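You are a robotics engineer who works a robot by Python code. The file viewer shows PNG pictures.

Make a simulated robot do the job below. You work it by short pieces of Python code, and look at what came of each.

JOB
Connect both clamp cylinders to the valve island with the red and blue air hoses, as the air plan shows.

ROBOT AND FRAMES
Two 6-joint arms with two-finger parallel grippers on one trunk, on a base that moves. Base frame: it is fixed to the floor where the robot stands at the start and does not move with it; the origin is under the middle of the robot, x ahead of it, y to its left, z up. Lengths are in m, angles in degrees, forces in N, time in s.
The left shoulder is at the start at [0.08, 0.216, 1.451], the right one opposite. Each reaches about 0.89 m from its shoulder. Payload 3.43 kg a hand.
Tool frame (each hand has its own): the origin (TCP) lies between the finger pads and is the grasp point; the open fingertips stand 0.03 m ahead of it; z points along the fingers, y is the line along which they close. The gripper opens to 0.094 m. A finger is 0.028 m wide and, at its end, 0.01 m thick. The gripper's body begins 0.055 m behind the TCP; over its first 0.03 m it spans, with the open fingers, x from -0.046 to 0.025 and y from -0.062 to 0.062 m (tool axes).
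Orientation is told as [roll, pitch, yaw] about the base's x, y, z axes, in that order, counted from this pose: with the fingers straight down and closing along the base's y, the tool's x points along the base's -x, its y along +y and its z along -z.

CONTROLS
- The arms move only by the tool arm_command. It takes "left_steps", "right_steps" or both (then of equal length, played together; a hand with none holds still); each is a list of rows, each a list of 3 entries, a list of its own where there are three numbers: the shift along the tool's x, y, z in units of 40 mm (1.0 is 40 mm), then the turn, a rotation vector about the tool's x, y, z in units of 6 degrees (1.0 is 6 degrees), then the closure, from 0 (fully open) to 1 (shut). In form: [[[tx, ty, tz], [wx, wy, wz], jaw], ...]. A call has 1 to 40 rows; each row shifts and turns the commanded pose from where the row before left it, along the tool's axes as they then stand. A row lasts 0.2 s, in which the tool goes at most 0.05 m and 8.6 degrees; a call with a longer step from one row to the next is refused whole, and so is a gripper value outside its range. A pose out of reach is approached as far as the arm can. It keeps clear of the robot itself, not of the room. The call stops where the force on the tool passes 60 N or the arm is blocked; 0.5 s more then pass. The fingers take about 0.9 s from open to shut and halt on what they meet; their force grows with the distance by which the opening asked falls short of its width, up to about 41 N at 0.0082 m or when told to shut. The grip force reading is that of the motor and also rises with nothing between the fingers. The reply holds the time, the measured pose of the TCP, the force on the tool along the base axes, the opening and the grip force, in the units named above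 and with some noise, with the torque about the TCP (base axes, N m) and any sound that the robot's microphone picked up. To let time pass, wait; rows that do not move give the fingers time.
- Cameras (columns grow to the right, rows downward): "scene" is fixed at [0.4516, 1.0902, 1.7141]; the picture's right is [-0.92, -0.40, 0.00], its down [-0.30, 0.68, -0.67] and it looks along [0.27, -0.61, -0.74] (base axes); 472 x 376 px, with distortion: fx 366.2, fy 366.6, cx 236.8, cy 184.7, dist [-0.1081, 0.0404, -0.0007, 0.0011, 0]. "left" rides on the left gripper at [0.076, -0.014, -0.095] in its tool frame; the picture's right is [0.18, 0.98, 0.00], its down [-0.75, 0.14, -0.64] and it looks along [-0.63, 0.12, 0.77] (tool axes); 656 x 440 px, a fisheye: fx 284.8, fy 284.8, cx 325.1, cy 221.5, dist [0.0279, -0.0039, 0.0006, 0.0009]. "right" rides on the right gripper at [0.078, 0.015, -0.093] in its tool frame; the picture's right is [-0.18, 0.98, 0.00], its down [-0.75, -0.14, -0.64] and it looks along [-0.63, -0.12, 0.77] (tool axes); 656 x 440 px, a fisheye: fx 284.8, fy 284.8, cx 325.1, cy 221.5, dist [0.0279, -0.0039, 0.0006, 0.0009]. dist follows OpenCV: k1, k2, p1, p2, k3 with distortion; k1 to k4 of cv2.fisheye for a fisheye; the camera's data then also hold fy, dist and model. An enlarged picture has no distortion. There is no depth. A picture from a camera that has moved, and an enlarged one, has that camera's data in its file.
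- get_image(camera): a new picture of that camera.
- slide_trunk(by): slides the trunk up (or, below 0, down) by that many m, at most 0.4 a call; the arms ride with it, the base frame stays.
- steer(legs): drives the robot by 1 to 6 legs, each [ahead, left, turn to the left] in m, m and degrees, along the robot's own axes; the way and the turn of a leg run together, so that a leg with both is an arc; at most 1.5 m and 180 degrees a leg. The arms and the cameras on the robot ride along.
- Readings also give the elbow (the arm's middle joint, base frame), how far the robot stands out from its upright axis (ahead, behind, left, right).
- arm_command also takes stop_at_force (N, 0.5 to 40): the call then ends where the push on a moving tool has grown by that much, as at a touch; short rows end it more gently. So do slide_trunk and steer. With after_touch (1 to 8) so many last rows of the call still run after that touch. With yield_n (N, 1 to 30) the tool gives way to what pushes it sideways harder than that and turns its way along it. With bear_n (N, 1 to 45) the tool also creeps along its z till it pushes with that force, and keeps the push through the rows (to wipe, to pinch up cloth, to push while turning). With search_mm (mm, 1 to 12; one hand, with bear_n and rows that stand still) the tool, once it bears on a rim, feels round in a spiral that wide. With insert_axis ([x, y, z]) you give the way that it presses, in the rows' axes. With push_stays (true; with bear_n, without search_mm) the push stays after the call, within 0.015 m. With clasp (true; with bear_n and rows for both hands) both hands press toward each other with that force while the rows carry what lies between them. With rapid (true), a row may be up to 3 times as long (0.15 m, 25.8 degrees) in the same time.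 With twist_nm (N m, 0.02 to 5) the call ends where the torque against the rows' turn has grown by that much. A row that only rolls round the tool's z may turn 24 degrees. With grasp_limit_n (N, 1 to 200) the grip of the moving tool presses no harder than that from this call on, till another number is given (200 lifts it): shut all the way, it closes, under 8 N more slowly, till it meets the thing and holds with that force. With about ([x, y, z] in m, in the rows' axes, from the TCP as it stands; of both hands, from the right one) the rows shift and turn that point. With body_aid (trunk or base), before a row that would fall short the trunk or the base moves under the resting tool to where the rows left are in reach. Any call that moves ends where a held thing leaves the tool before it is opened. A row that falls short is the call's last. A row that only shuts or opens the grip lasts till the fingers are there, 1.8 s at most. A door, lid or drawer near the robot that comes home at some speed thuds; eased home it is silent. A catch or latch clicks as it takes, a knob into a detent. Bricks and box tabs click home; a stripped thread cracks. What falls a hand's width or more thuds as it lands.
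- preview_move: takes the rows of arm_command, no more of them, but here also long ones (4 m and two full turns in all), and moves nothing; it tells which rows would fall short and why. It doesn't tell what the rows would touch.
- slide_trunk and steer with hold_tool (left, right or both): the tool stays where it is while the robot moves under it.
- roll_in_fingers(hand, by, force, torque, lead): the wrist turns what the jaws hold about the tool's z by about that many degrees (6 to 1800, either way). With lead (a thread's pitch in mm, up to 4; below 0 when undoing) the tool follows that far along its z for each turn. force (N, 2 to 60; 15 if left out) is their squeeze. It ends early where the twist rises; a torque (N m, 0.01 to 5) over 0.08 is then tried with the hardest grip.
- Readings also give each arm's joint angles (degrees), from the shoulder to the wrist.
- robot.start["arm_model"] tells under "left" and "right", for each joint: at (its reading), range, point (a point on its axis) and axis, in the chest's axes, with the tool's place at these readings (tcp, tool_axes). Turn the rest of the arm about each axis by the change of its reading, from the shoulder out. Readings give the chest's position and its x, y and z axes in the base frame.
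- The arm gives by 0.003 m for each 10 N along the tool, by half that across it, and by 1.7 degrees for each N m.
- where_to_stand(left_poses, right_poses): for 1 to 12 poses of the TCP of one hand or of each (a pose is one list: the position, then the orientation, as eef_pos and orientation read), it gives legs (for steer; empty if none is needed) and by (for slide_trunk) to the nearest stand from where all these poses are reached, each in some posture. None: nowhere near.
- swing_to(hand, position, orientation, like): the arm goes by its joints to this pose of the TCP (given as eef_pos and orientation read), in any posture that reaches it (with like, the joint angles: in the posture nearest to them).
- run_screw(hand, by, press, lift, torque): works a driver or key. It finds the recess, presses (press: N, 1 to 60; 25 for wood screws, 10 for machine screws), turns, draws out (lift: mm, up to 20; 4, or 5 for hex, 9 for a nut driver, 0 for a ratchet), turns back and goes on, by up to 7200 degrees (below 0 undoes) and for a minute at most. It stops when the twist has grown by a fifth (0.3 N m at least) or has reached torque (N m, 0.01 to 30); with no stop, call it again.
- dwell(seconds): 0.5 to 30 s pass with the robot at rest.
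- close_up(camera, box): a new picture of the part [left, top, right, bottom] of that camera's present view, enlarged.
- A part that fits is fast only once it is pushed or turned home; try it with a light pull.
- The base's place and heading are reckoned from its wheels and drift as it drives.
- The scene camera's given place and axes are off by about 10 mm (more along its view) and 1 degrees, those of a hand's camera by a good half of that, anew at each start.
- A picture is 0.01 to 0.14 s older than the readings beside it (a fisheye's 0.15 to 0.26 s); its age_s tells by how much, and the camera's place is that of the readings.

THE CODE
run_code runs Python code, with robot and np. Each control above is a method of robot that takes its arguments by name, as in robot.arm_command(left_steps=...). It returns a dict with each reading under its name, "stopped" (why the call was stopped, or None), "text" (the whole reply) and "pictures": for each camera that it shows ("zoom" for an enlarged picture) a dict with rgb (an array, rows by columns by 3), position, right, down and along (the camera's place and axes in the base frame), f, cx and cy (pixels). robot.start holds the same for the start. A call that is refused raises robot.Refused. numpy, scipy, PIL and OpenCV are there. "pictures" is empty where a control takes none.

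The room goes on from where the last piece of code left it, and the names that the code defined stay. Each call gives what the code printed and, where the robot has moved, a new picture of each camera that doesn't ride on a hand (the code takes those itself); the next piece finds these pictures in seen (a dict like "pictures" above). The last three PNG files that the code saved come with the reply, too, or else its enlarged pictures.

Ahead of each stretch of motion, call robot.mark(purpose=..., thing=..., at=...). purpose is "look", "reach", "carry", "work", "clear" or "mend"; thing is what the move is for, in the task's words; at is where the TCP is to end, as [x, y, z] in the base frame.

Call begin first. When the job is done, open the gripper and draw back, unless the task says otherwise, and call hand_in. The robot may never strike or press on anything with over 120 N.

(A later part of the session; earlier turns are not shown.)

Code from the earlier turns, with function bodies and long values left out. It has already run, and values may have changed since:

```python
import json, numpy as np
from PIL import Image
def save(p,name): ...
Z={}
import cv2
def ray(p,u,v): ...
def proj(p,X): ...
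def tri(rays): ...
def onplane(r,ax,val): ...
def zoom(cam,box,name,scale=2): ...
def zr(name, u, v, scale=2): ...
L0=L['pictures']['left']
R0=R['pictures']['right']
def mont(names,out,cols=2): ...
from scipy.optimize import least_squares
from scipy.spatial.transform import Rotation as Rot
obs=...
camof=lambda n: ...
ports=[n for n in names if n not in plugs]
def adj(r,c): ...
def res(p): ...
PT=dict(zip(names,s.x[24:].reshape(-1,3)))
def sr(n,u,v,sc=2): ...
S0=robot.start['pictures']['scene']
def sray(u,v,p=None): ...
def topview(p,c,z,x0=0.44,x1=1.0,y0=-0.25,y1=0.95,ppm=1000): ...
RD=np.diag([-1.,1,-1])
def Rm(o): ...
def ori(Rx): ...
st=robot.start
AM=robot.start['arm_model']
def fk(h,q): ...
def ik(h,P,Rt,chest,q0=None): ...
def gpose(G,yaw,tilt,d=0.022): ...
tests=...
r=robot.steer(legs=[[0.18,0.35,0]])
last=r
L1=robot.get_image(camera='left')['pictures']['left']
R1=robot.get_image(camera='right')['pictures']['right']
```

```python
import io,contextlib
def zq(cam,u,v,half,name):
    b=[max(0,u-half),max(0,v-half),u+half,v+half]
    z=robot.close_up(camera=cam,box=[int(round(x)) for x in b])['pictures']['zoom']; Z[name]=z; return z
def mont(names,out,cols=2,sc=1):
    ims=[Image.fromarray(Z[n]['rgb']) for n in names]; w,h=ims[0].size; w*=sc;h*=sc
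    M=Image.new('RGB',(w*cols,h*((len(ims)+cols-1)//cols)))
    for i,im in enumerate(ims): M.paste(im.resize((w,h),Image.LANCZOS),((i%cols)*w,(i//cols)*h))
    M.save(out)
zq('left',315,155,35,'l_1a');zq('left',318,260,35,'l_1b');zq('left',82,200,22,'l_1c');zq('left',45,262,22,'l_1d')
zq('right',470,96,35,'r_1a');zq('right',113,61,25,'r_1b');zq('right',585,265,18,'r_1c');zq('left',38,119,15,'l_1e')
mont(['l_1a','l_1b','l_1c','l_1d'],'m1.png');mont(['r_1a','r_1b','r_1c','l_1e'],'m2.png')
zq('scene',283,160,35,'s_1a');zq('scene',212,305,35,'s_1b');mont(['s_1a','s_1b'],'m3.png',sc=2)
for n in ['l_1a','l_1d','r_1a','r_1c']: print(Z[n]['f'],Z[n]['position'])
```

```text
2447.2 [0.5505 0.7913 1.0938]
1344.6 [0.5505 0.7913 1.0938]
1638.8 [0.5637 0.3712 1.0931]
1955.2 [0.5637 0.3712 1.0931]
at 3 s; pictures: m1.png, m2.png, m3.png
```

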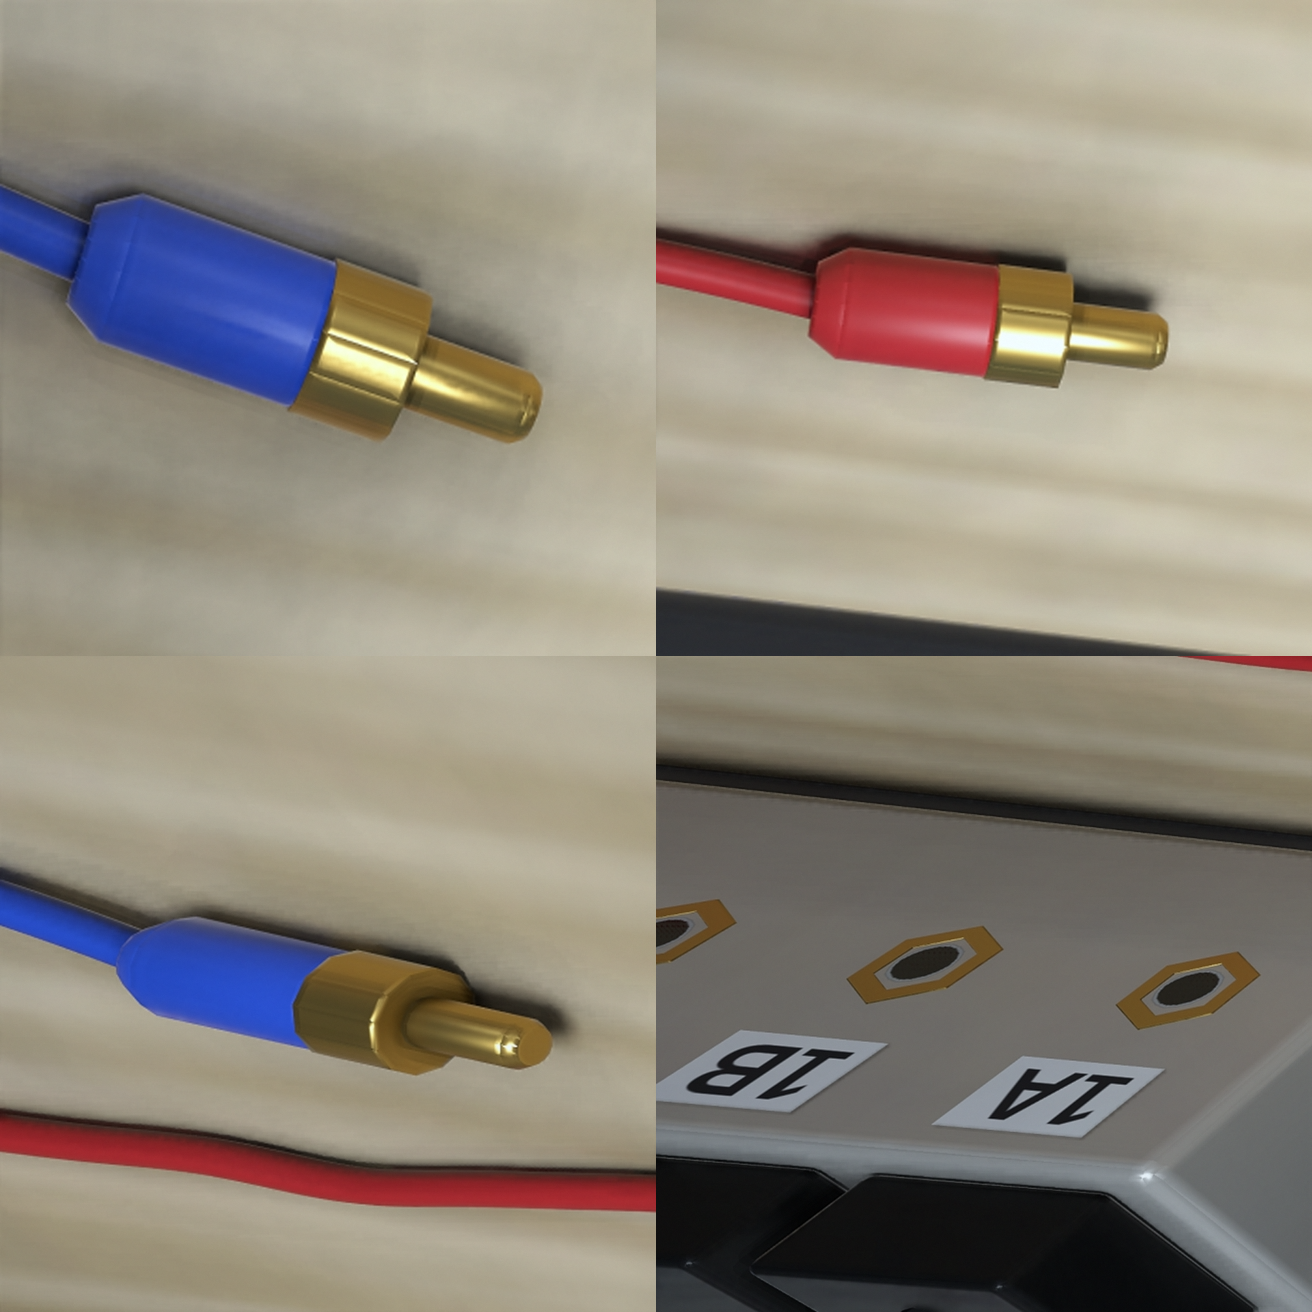

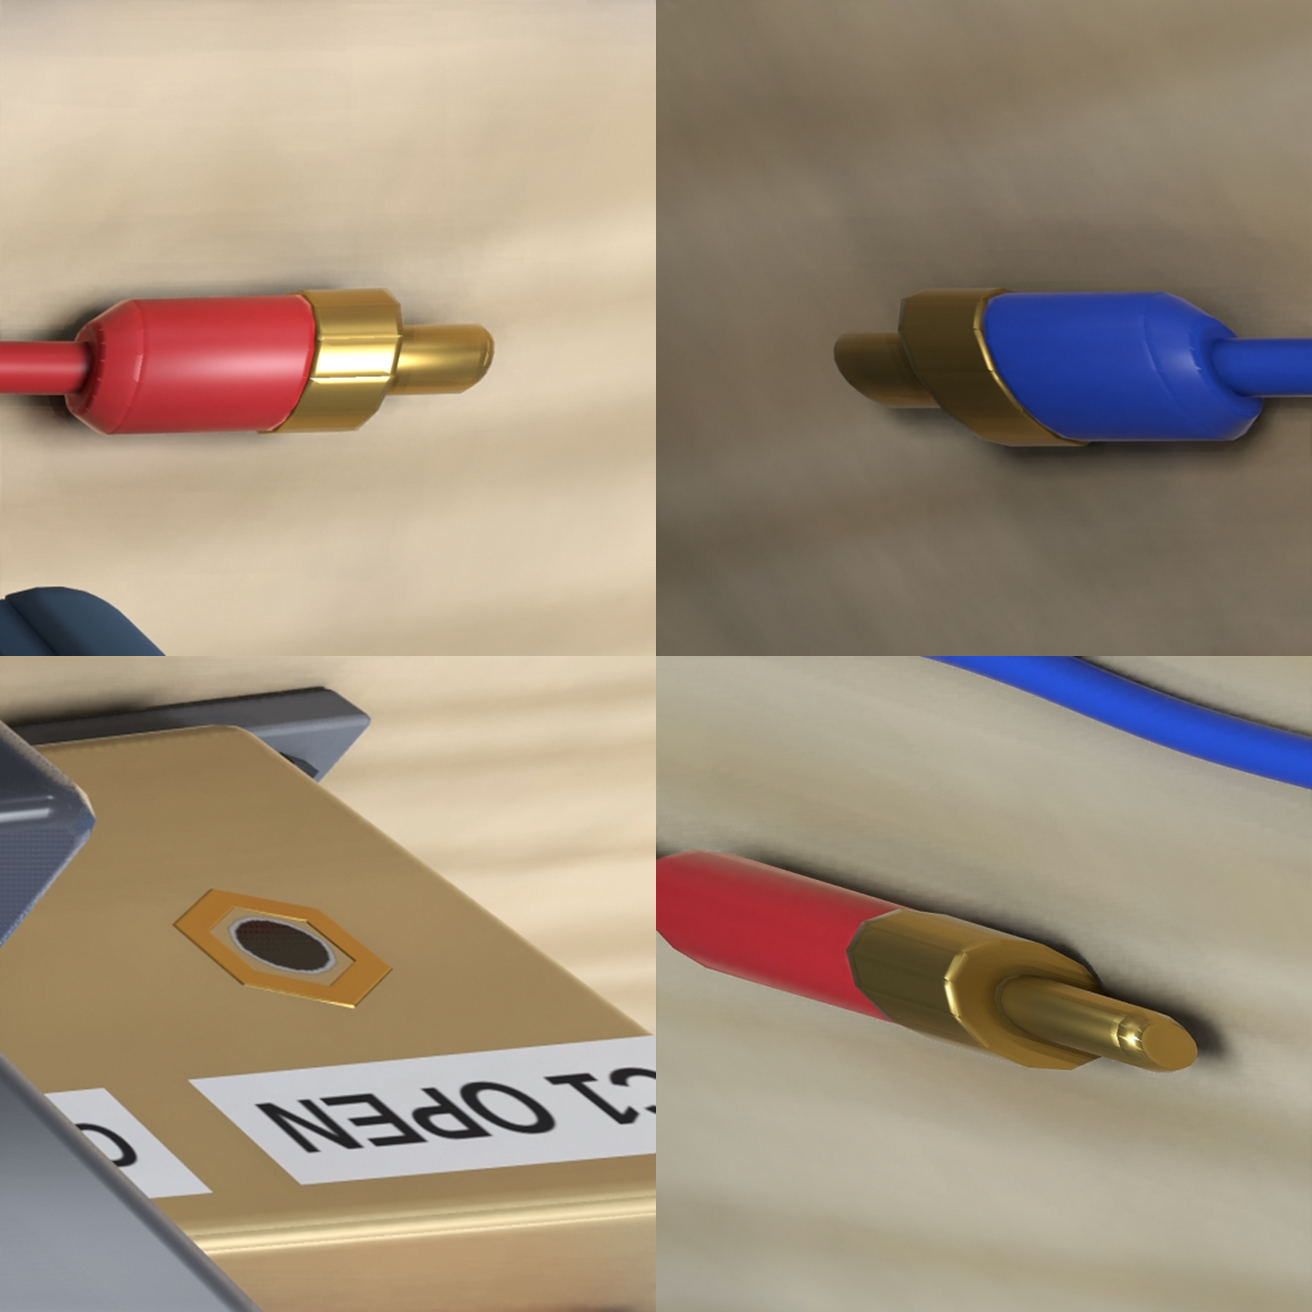

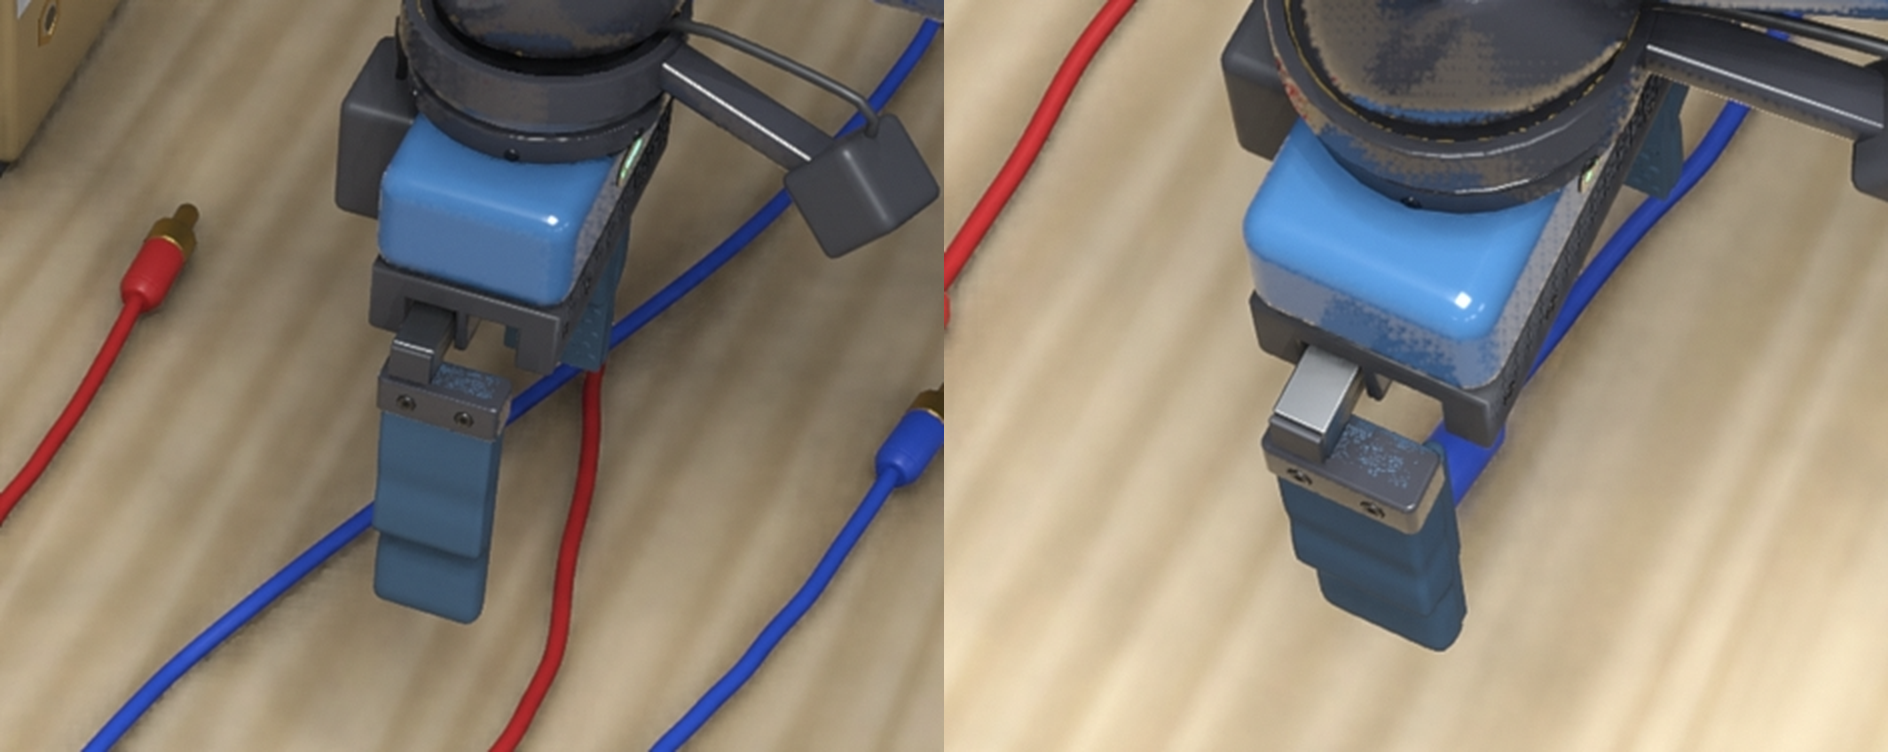

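```python
# nominal mounts in the tool frame
def mount_axes(sg):
    a=np.array([-0.6321,0.118*sg,0.7659]);a/=np.linalg.norm(a)
    r_=np.array([0.1835*sg,0.983,0]);r_-=a*(r_@a);r_/=np.linalg.norm(r_)
    return np.stack([r_,np.cross(a,r_),a],1)
MNT={'L':(np.array([0.076,-0.014,-0.095]),mount_axes(1)),'R':(np.array([0.078,0.015,-0.093]),mount_axes(-1))}
print(MNT)
def camray(n,u,v,sc):
    p=Z[n]; d=np.array([((u+0.5)/sc-0.5-p['cx'])/p['f'],((v+0.5)/sc-0.5-p['cy'])/p['f'],1]); return d/np.linalg.norm(d)
def camR(p):
    M=np.stack([p['right'],p['down'],p['along']],1); U,_,Vt=np.linalg.svd(M); return U@Vt
EP0=set(['l_a','l_b','r_a','r_b2f','r_b1f','r_mid','r_port','l_b1n','l_c2','l_f1','l_f2','r_f1','r_f2'])
OBS=[]  # point, picture, u, v, scale, sigma in px of the saved picture
for k,v in obs.items():
    for o in v: OBS.append((k,)+tuple(o)+(2.0 if k in ports else 3.5,))
OBS+=[('B1n','l_1a',535,408,1,5),('R1n','l_1b',510,342,1,4),('B2n','l_1c',534,390,1,3),('1A','l_1d',532,333,1,2),('1B','l_1d',268,307,1,2),
('R2n','r_1a',480,359,1,6),('B1f','r_1b',206,368,1,8),('C1O','r_1c',282,289,1,2),('R2n','l_1e',511,390,1,3)]
FING=[('l_f1',531,95,1,-1,0.0938),('l_f1',535,268,-1,-1,0.0938),('l_f2',143,76,1,1,0.0938),('l_f2',76,223,-1,1,0.0938),
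('r_f1',485,116,1,-1,0.094),('r_f1',560,288,-1,-1,0.094),('r_f2',74,160,1,1,0.094),('r_f2',63,335,-1,1,0.094)]
PORTS=['C2C','C2O','2B','2A','1B','1A','C1C','C1O']
def posekey(n): return (camof(n),)+tuple(np.round(Z[n]['position'],4))
def BA(verbose=True):
    global CC,PT,POFF,G_
    names=sorted(set(o[0] for o in OBS)); keys=sorted(set(posekey(o[1]) for o in OBS if camof(o[1])!='S'))
    pre=[(names.index(o[0]),camof(o[1]),o[1] in EP0,keys.index(posekey(o[1])) if camof(o[1])!='S' else -1,np.array(Z[o[1]]['position']),camR(Z[o[1]]),camray(*o[1:5]),o[5]/o[4]/Z[o[1]]['f']) for o in OBS]
    fpre=[(camof(n),camray(n,u,v,1),sx,sy,w) for n,u,v,sx,sy,w in FING]
    nk=len(keys)
    def unpack(p): return dict(S=p[0:6],L=p[6:12],R=p[12:18]),p[18:21],p[21:30],p[30:30+6*nk].reshape(-1,6),p[30+6*nk:].reshape(-1,3)
    def res(p):
        C,dr,g,off,P=unpack(p); zp,zq,zv,x0,sl,xv,fy,fz,fx=g; out=[]
        RC={c:Rot.from_rotvec(C[c][3:]).as_matrix() for c in C}; RO=Rot.from_rotvec(off[:,3:]).as_matrix(); Rd=Rot.from_rotvec([0,0,dr[2]]).as_matrix()
        for c,(s_,a) in dict(S=(0.012,0.015),L=(0.005,0.009),R=(0.005,0.009)).items(): out+=list(C[c][:3]/s_)+list(C[c][3:]/a)
        out+=list(dr/[0.008,0.008,0.01])+list((off/[0.0008,0.0008,0.0008,0.001,0.001,0.001]).ravel())+[fy/0.002,fz/0.001,fx/0.001,(zq-zv)/0.0005,(x0-xv)/0.002]
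        for i,c,e0,k,o,Rc,d,sg in pre:
            o=o+Rc@C[c][:3]; d=Rc@RC[c]@d
            if k>=0: o=o+off[k,:3]; d=RO[k]@d
            if e0: o=Rd@o+[dr[0],dr[1],0]; d=Rd@d
            v=P[i]-o; L_=np.linalg.norm(v); out+=list(np.cross(v,d)/np.hypot(sg*L_,0.0002))
        for c,d,sx,sy,w in fpre:
            o,Rc=MNT[c]; o=o+Rc@C[c][:3]; d=Rc@RC[c]@d
            out+=list(np.cross(np.array([sx*(0.014+fx),sy*(w/2+fy),0.03+fz])-o,d)/0.0005)
        for k,X in zip(names,P):
            if k in PORTS:
                if k[0]=='C': out+= [(X[2]-zq)/0.0002,(X[0]-x0-sl*(X[1]-0.4))/0.001]
                else: out+= [(X[2]-zv)/0.0002,(X[0]-xv-sl*(X[1]-0.4))/0.0002]
            elif k[0] in 'RB': out.append((X[2]-zp)/0.0005)
        return np.array(out)
    P0=[PT[k] if k in PT else tri([zr(*o[1:5]) for o in OBS if o[0]==k]+[(np.array([0.7,0.4,0.876]),np.array([1.,0,0]))])[0] for k in names]
    s=least_squares(res,np.r_[np.zeros(21),0.876,0.917,0.917,0.845,0,0.845,0,0,0,np.zeros(6*nk),np.ravel(P0)],x_scale=0.001)
    CC,dr,G_,off,P=unpack(s.x); PT=dict(zip(names,P)); POFF=dict(zip(keys,off))
    sd=np.sqrt(np.diag(np.linalg.pinv(s.jac.T@s.jac))); sC,sdr,sg,_,sP=unpack(sd)
    if verbose:
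        print('cost',round(s.cost,1),'n',len(s.fun)-len(s.x)); 
        for c in CC: print(c,(CC[c]*1000).round(1),'sd',(sC[c]*1000).round(1))
        print('drift',dr.round(4),'g',G_.round(4),'sd',(sg*1000).round(1))
        for k,X,e in zip(names,P,sP): print(k,X.round(4),(e*1000).round(1))
        i0=18+3+6*nk+5; rr=s.fun[i0:i0+3*len(OBS)].reshape(-1,3)
        print([(o[0],o[1],round(float(np.linalg.norm(x)),1)) for o,x in zip(OBS,rr) if np.linalg.norm(x)>1.5])
        print('fing',np.linalg.norm(s.fun[i0+3*len(OBS):i0+3*len(OBS)+3*len(FING)].reshape(-1,3),axis=1).round(1))
def fixed(p,c):
    q=dict(p); Rc=camR(p); o=np.array(p['position'])+Rc@CC[c][:3]; Rn=Rc@Rot.from_rotvec(CC[c][3:]).as_matrix()
    k=(c,)+tuple(np.round(p['position'],4))
    if k in POFF: o=o+POFF[k][:3]; Rn=Rot.from_rotvec(POFF[k][3:]).as_matrix()@Rn
    q.update(position=o,right=Rn[:,0],down=Rn[:,1],along=Rn[:,2]); return q
def cr(n,u,v,sc=1): return ray(fixed(Z[n],camof(n)),(u+0.5)/sc-0.5,(v+0.5)/sc-0.5)
BA()
zp=G_[0]
tip=onplane(cr('l_1b',510,342),2,zp)
for nm,uv in dict(collar_front=(410,333),collar_back=(337,323),sleeve_end=(190,304),rear=(156,299)).items(): print(nm,np.linalg.norm(onplane(cr('l_1b',*uv),2,zp)-tip).round(4))
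o=fixed(Z['l_1b'],'L'); dep=(tip-o['position'])@o['along']; print('mm/px',dep/o['f']*1000,'pin',62*dep/o['f'],'collar',117*dep/o['f'],'sleeve',110*dep/o['f'])
```

```text
{'L': (array([ 0.076, -0.014, -0.095]), array([[ 1.83505862e-01, -7.52865220e-01, -6.32075596e-01],
       [ 9.83018616e-01,  1.40539947e-01,  1.17995444e-01],
       [-2.79537331e-06, -6.42994933e-01,  7.65870430e-01]])), 'R': (array([ 0.078,  0.015, -0.093]), array([[-1.83505862e-01, -7.52865220e-01, -6.32075596e-01],
       [ 9.83018616e-01, -1.40539947e-01, -1.17995444e-01],
       [ 2.79537331e-06, -6.42994933e-01,  7.65870430e-01]]))}
cost 11.5 n 104
S [  0.9   3.   -9.7  10.9 -18.8  -4.3] sd [5.9 5.4 4.3 4.7 5.2 4.5]
L [ 0.2 -2.2 -3.5 13.8  2.  -3.7] sd [0.5 1.  3.  4.4 3.  2.4]
R [-2.5  9.1 10.7  3.2  0.1 -8.3] sd [0.8 1.2 2.7 6.8 4.7 3.1]
drift [ 0.0007  0.0007 -0.0004] g [ 8.689e-01  9.110e-01  9.110e-01  8.549e-01 -2.050e-02  8.549e-01
  1.100e-03 -0.000e+00 -2.000e-04] sd [3.1 3.3 3.3 2.7 3.9 2.7 1.  1.  0.3]
1A [0.8537 0.456  0.911 ] [2.6 1.8 3.3]
1B [0.8548 0.406  0.911 ] [2.7 2.  3.3]
2A [0.8558 0.3555 0.911 ] [2.7 2.3 3.3]
2B [0.8569 0.3058 0.911 ] [2.8 2.5 3.3]
B1f [0.5471 0.1621 0.8689] [2.2 2.6 3.1]
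B1n [0.6596 0.8244 0.869 ] [2.  1.2 3.1]
B2f [ 0.6022 -0.1063  0.8689] [3.  3.2 3.1]
B2n [0.757  0.5437 0.869 ] [2.3 1.4 3.1]
C1C [0.8506 0.604  0.911 ] [2.6 1.5 3.3]
C1O [0.8496 0.6675 0.911 ] [2.6 1.3 3.3]
C2C [0.861  0.0937 0.911 ] [3.1 3.3 3.3]
C2O [0.8599 0.1578 0.911 ] [3.  3.  3.3]
R1f [0.7985 0.1836 0.8689] [3.2 3.4 3.1]
R1n [0.7855 0.8535 0.8689] [2.6 1.4 3.1]
R2f [ 0.7253 -0.1616  0.8689] [3.7 5.5 3.1]
R2n [0.6474 0.4968 0.8688] [1.9 1.2 3. ]
[]
fing [0.2 0.5 0.5 0.2 0.3 0.5 0.6 0.6]
collar_front 0.0136
collar_back 0.0236
sleeve_end 0.0435
rear 0.0481
mm/px 0.13516124434393897 pin 0.008379997149324216 collar 0.015813865588240862 sleeve 0.014867736877833286
at 3 s; pictures: none, as the robot has not moved
```

```python
from scipy.interpolate import CubicSpline, PchipInterpolator
from scipy.spatial.transform import Slerp
TILT=10.
CMD={}
Rb=Rot.from_euler('z',0.33,degrees=True).as_matrix()
CMD['left']=[np.array([0.6272,0.8054,0.9996]),Rm([0,0,0.33]),0.0]
CMD['right']=[np.array([0.6406,0.3556,0.9995]),Rm([0,0,0.33]),0.0]
jaw=lambda w: float(np.clip(1-w/0.094,0,1))
def curve(h,wps):
    # wps: list of (pos,[roll,pitch,yaw],jaw) at equal parameter spacing
    P=[CMD[h][0]]+[np.array(w[0],float) for w in wps]; O=[ori(CMD[h][1])]+[np.array(w[1],float) for w in wps]; J=[CMD[h][2]]+[w[2] for w in wps]
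    return np.c_[np.array(P),np.array(O),np.array(J)]
def plan(wl=None,wr=None,vmax=0.036,wmax=7.0,ts=None,nmin=2,ease=True):
    cs={h:curve(h,w) for h,w in (('left',wl),('right',wr)) if w is not None}
    n=len(next(iter(cs.values())))
    seg=np.max([np.maximum(np.linalg.norm(np.diff(c[:,:3],axis=0),axis=1)/vmax,np.linalg.norm(np.diff(c[:,3:6],axis=0),axis=1)/wmax) for c in cs.values()],0)+1e-6
    t=np.r_[0,np.cumsum(np.maximum(seg,1e-3))] if ts is None else np.array(ts,float); t=t/t[-1]
    F={h:PchipInterpolator(t,c) for h,c in cs.items()}
    u=np.linspace(0,1,400)
    ds=np.max([np.maximum(np.linalg.norm(np.diff(f(u)[:,:3],axis=0),axis=1)/vmax,np.linalg.norm(np.diff(f(u)[:,3:6],axis=0),axis=1)/wmax) for f in F.values()],0)+1e-9
    S=np.r_[0,np.cumsum(ds)]; N=max(nmin,int(np.ceil(S[-1]+(1.4 if ease else 0))))
    v=np.ones(N)
    if ease and N>=4: v[0]=0.55;v[-1]=0.35;v[-2]=0.75
    us=np.interp(np.cumsum(v)/v.sum()*S[-1],S,u)
    return {h:[(x[:3],Rm(x[3:6]),float(np.clip(x[6],0,1))) for x in f(us)] for h,f in F.items()}
def rows(h,poses):
    P,Rr,_=CMD[h]; out=[]
    for p,R_,j in poses:
        out.append([list(map(float,Rr.T@(p-P)/0.04)),list(map(float,np.degrees(Rot.from_matrix(Rr.T@R_).as_rotvec())/6)),float(j)]); P,Rr=p,R_
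    return out
def show(r,hs=('left','right')):
    print('t',r['time'],'stopped',r['stopped'])
    for h in hs:
        print(h,r[h+'_eef_pos'],r[h+'_orientation'],'F',r[h+'_ft_force'],'T',r[h+'_ft_torque'],'w',r[h+'_width'],'gf',r[h+'_finger_force'],'err mm',((np.array(r[h+'_eef_pos'])-CMD[h][0])*1000).round(1),'q',r[h+'_joint angles'])
    known=('time','left_','right_','trunk','robot x','stands','chest')
    for l in r['text'].split('\n'):
        if not l.startswith(known): print('  >',l)
    print('chest',r['chest position'])
def check(pl):
    ch=np.array(last['chest position']); Rc=np.array(last['chest axes']).T
    for h,ps in pl.items():
        q=last[h+'_joint angles']; Q=[]
        for p,R_,j in ps:
            q,e=ik(h,Rc.T@(p-ch),Rc.T@R_,np.zeros(3),q); Q.append(np.r_[q,e])
        Q=np.array(Q); print(h,len(ps),'min',Q.min(0).round(0),'max',Q.max(0).round(0))
    print(robot.preview_move(**{h+'_steps':rows(h,ps) for h,ps in pl.items()})['text'])
def go(pl,**kw):
    global last
    r=robot.arm_command(**{h+'_steps':rows(h,ps) for h,ps in pl.items()},**kw); last=r
    for h,ps in pl.items(): CMD[h]=[np.array(ps[-1][0]),ps[-1][1],ps[-1][2]]
    show(r); return r
def tcp_for(tip,yaw,sg=0.035,depth=0.0045):
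    # TCP for a level plug whose tip is at tip, pointing along yaw; axis crosses the finger middle depth short of the fingertip
    a=np.array([np.cos(np.radians(yaw)),np.sin(np.radians(yaw)),0]); Rt=Rm([0,-TILT,yaw])
    return np.array(tip)-sg*a-(0.03-depth)*Rt[:,2]
def yaw_of(tip,rear): d=np.array(tip)-rear; return float(np.degrees(np.arctan2(d[1],d[0])))
yl=yaw_of(PT['B2n'],onplane(cr('p_mid',246,320,2),2,zp)); yr=yaw_of(PT['B2f'],onplane(cr('p_far',766,255,2),2,zp)); print(yl,yr)
print(yaw_of(PT['B2f'],onplane(cr('r_b2f',476,301,1),2,zp)))
tl=tcp_for(PT['B2n'],yl)+[0,0,0.04]; tr=tcp_for(PT['B2f'],yr)+[0,0,0.04]; print(tl,tr)
J0=jaw(0.04)
ml=CMD['left'][0]*0.25+tl*0.75; ml[2]=0.975; mr=CMD['right'][0]*0.25+tr*0.75; mr[2]=0.975
pl=plan([(ml,[0,-TILT*0.8,yl*0.8],J0*0.9),(tl,[0,-TILT,yl],J0)],[(mr,[0,-TILT*0.8,yr*0.8],J0*0.9),(tr,[0,-TILT,yr],J0)])
check(pl)
```

```text
82.85591931075328 -91.7642953605657
-90.38850490867512
[0.75210109 0.50460181 0.93410039] [ 0.60342499 -0.06691161  0.93403883]
left 16 min [ -12.   12.    0.   73.  -10. -113.  -28.    0.] max [ 31.  24.   0. 101.   0. -98.  93.   0.]
right 16 min [ -28.    1.    0.  100.   -9. -114.   32.    0.] max [  26.   14.    0.  114.   -0. -100.   64.    0.]
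every row is in reach
at 3 s; pictures: scene
```

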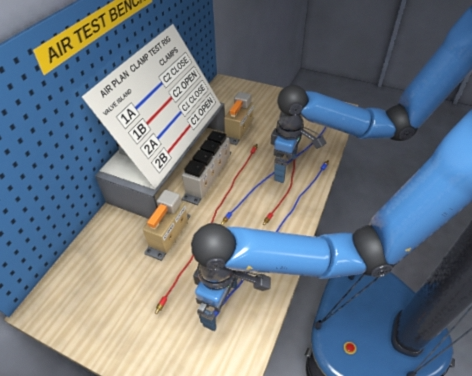

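```python
robot.mark(purpose='reach',thing='blue air hose',at=list(map(float,tl)))
go(pl)
def hands():
    global LP,RP
    LP=robot.get_image(camera='left')['pictures']['left']; RP=robot.get_image(camera='right')['pictures']['right']
    Image.fromarray(np.hstack([LP['rgb'],RP['rgb']])).save('h.png')
def zat(c,X,half,name):
    p={'L':LP,'R':RP,'S':S0}[c]; u,v=proj(fixed(p,c),X); return zq({'L':'left','R':'right','S':'scene'}[c],u,v,half,name)
hands()
def dirv(y): return np.array([np.cos(np.radians(y)),np.sin(np.radians(y)),0])
zat('L',PT['B2n']-0.024*dirv(yl),55,'l_2a'); zat('R',PT['B2f']-0.024*dirv(yr),55,'r_2a'); mont(['l_2a','r_2a'],'m1.png')
for k in PORTS: print(k,proj(fixed(LP,'L'),PT[k]).round(0),proj(fixed(RP,'R'),PT[k]).round(0))
```

```text
t 7.3 stopped None
left [0.7512, 0.504, 0.9342] [-0.1, -9.8, 83.0] F [-0.1, 0.3, -0.6] T [-0.02, 0.0, 0.03] w 0.0399 gf 0.0 err mm [-0.9 -0.6  0.1] q [-11.7, 23.6, 0.0, 73.4, -9.9, -97.4, 93.1]
right [0.6007, -0.0676, 0.9351] [-0.1, -9.9, -91.8] F [-0.2, 0.3, 0.2] T [0.02, -0.01, 0.04] w 0.0402 gf 0.2 err mm [-2.7 -0.7  1.1] q [26.5, 4.4, 0.0, 100.1, -9.2, -100.4, 63.7]
  > left joints allow a turn about the tool's z of: [260.0, -80.0]
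  > right joints allow a turn about the tool's z of: [100.0, -230.0]
chest [0.1787, 0.35, 1.451]
C2C [  96. -581.] [ 752. -100.]
C2O [  80. -487.] [ 763. -215.]
2B [  61. -214.] [ 738. -488.]
2A [  66. -107.] [ 715. -571.]
1B [84.  5.] [ 688. -647.]
1A [114. 106.] [ 658. -713.]
C1C [195. 274.] [ 564. -865.]
C1O [216. 307.] [ 525. -913.]
at 7 s; pictures: scene, h.png, m1.png
```

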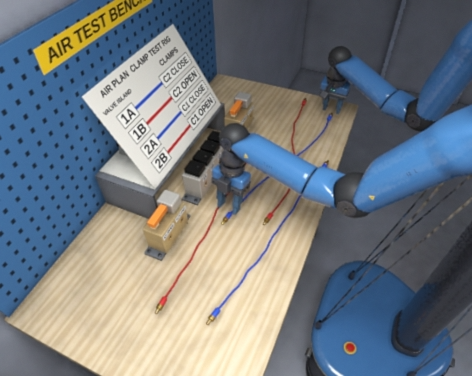

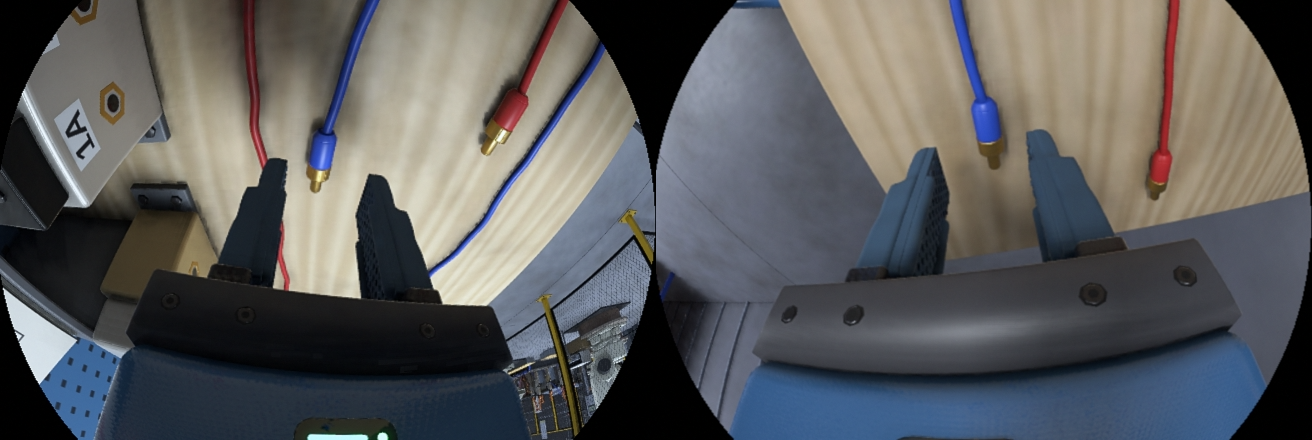

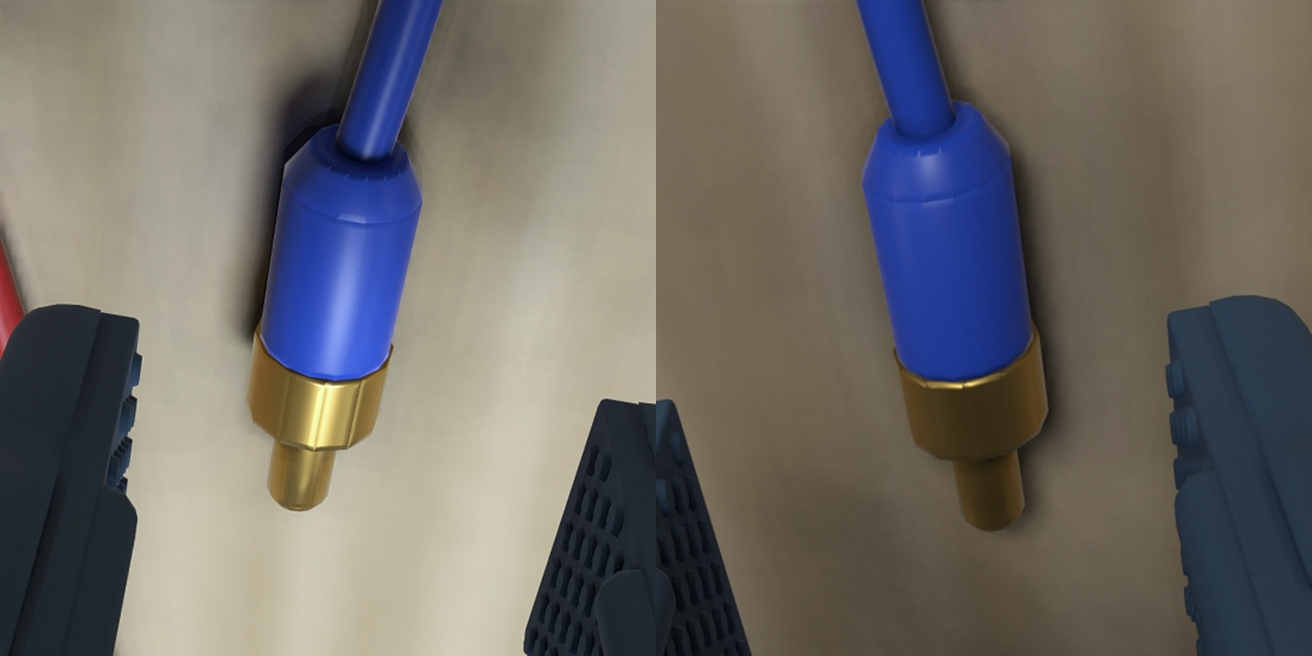

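```python
from scipy.optimize import minimize
DIM=np.array([0.0012,0.0136,0.0236,0.0435,0.0481,0.0042,0.0079,0.0074,0.005]) # chamfer, s collar, s sleeve, s taper, s rear, r pin, r collar, r sleeve, r rear
sig=lambda x:1/(1+np.exp(-np.clip(x,-30,30)))
def classes(rgb,col):
    a=rgb.astype('f4')+2; R_,G_c,B=a[...,0],a[...,1],a[...,2]
    c=sig((B/G_c-1.62)*14)*sig((B-45)/6) if col=='b' else sig((R_/G_c-1.75)*10)*sig((R_-35)/6)
    br=sig((0.56-B/R_)*35)*sig((R_-32)/5)*sig((G_c/R_-0.58)*30)
    fing=sig((B/R_-1.25)*15)*(1-c)*(sig((B/G_c-0.95)*20))
    return c.astype('f4'),br.astype('f4'),fing.astype('f4')
ANG=np.linspace(0,2*np.pi,28,endpoint=False)
def axis_of(yaw,pit): return np.array([np.cos(yaw)*np.cos(pit),np.sin(yaw)*np.cos(pit),np.sin(pit)])
def plug_polys(p,tip,a,D):
    e1=np.cross([0,0,1],a);e1/=np.linalg.norm(e1);e2=np.cross(a,e1); ring=np.outer(np.cos(ANG),e1)+np.outer(np.sin(ANG),e2)
    Rc=np.stack([p['right'],p['down'],p['along']],1)
    def pr(prof):
        X=np.vstack([tip-a*s_+ring*r_ for s_,r_ in prof]); C=(X-p['position'])@Rc
        return cv2.convexHull((C[:,:2]/C[:,2:]*p['f']+[p['cx'],p['cy']]).astype('f4'))[:,0]
    parts=[(1,pr([(0,D[5]-D[0]),(D[0],D[5]),(D[1],D[5])])),(1,pr([(D[1],D[6]),(D[2],D[6])])),(2,pr([(D[2],D[7]),(D[3],D[7]),(D[4],D[8])])),(3,pr([(D[4],0.003),(D[4]+0.012,0.003)]))]
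    if (p['position']-(tip-a*D[2]))@a>0: parts=parts[::-1]
    return parts
def render(p,tip,a,D):
    h,w=p['rgb'].shape[:2]; m=np.zeros((h,w),'u1')
    for l,poly in plug_polys(p,tip,a,D): cv2.fillConvexPoly(m,np.round(poly*16).astype('i4'),int(l),cv2.LINE_8,4)
    return m
def scorer(p,col):
    c,br,fg=classes(p['rgb'],col); w=1-fg
    sb=(2*br-1)*w; sc=(2*c-1)*w; sh=np.clip(sc,0,1)
    def f(tip,a,D):
        m=render(p,tip,a,D); return -(cv2.mean(sb,(m==1).view('u1'))[0]*np.count_nonzero(m==1)+cv2.mean(sc,(m==2).view('u1'))[0]*np.count_nonzero(m==2)+cv2.mean(sh,(m==3).view('u1'))[0]*np.count_nonzero(m==3))
    return f
def nm(f,n,step,it=2,maxfev=400):
    x=np.zeros(n)
    for k in range(it):
        s=minimize(f,x,method='Nelder-Mead',options=dict(initial_simplex=np.vstack([x,x+np.diag(step)/(1+k)]),xatol=0.02,fatol=1,maxfev=maxfev)); x=s.x
    return x,s.fun
def overlay(p,tip,a,D=None):
    im=p['rgb'].copy()
    for l,poly in plug_polys(p,tip,a,DIM if D is None else D): cv2.polylines(im,[np.round(poly*16).astype('i4')],True,(0,255,0),1,cv2.LINE_AA,4)
    return im
def fitplug(name,col,tip,yaw,free='xyw',pit=0.,p=None):
    p=fixed(Z[name],camof(name)) if p is None else p; f=scorer(p,col); tip=np.array(tip,float)
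    rv=tip-p['position']; rv/=np.linalg.norm(rv)
    def unp(x):
        d=dict(zip(free,x)); y_=np.radians(yaw+d.get('w',0)*2); pt=np.radians(pit+d.get('p',0)*2); a=axis_of(y_,pt); a0=axis_of(np.radians(yaw),np.radians(pit))
        return tip+0.024*(a-a0)+np.array([d.get('x',0),d.get('y',0),d.get('z',0)])*0.001+rv*d.get('d',0)*0.003,a,np.degrees(y_),np.degrees(pt)
    x,fv=nm(lambda x:f(*unp(x)[:2],DIM),len(free),np.full(len(free),2.0),3)
    t,a,y_,pt=unp(x); return dict(tip=t,a=a,yaw=y_,pit=pt,f=fv,im=overlay(p,t,a),uv=proj(p,t))
import time; t0=time.time()
views=[('l_1a','b','B1n',80),('l_1b','r','R1n',90),('r_1a','r','R2n',84),('l_2a','b','B2n',83),('r_2a','b','B2f',-91),('r_1b','b','B1f',-98)]
FT={n:fitplug(n,c,PT[k],y) for n,c,k,y in views}
for it in range(2):
    Ds=[]
    for n,c,k,y in views[:3]:
        p=fixed(Z[n],camof(n)); f=scorer(p,c); F=FT[n]
        x,_=nm(lambda x:f(F['tip']+F['a']*x[9]*0.001,F['a'],DIM+x[:9]*0.001),10,np.full(10,0.4),2,600); Ds.append(DIM+x[:9]*0.001)
    print((np.array(Ds)*1000).round(2)); DIM=np.mean(Ds,0)
    FT={n:fitplug(n,c,FT[n]['tip'],FT[n]['yaw']) for n,c,k,y in views}
for n,c,k,y in views: print(n,FT[n]['tip'].round(4),PT[k].round(4),round(FT[n]['yaw'],1),FT[n]['uv'].round(1))
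Image.fromarray(np.vstack([np.hstack([FT[v[0]]['im'] for v in views[:3]]),np.hstack([FT[v[0]]['im'] for v in views[3:]])])).save('m1.png'); print(time.time()-t0)
zat('L',PT['1A'],30,'l_2b'); zat('L',PT['C1C'],14,'l_2c'); zq('left',503,122,42,'l_2d'); zq('right',503,174,35,'r_2b'); mont(['l_2b','l_2c','l_2d','r_2b'],'m2.png')
```

```text
[[ 1.46 14.07 23.81 43.74 47.54  3.63  7.5   7.18  4.81]
 [ 0.31 13.6  23.8  43.45 49.88  3.48  7.19  7.68  4.72]
 [ 1.28 14.13 23.84 43.27 47.87  3.69  7.59  7.22  4.81]]
[[ 1.41 14.08 23.88 43.78 47.65  3.61  7.46  7.21  4.71]
 [-0.32 12.84 23.14 43.1  55.68  3.34  6.57  7.62  1.62]
 [ 1.21 14.22 23.85 43.46 48.27  3.59  7.61  7.21  4.46]]
l_1a [0.6599 0.824  0.869 ] [0.6596 0.8244 0.869 ] 80.2 [530.3 411.9]
l_1b [0.7854 0.8528 0.8689] [0.7855 0.8535 0.8689] 89.5 [504.7 342.1]
r_1a [0.6477 0.4966 0.8688] [0.6474 0.4968 0.8688] 81.6 [476.2 358. ]
l_2a [0.7573 0.5426 0.869 ] [0.757  0.5437 0.869 ] 83.6 [294.1 490.7]
r_2a [ 0.601  -0.1041  0.8689] [ 0.6022 -0.1063  0.8689] -92.0 [337.7 512.4]
r_1b [0.5477 0.1624 0.8689] [0.5471 0.1621 0.8689] -99.5 [204.8 369.8]
29.24152159690857
at 7 s; pictures: m1.png, m2.png
```

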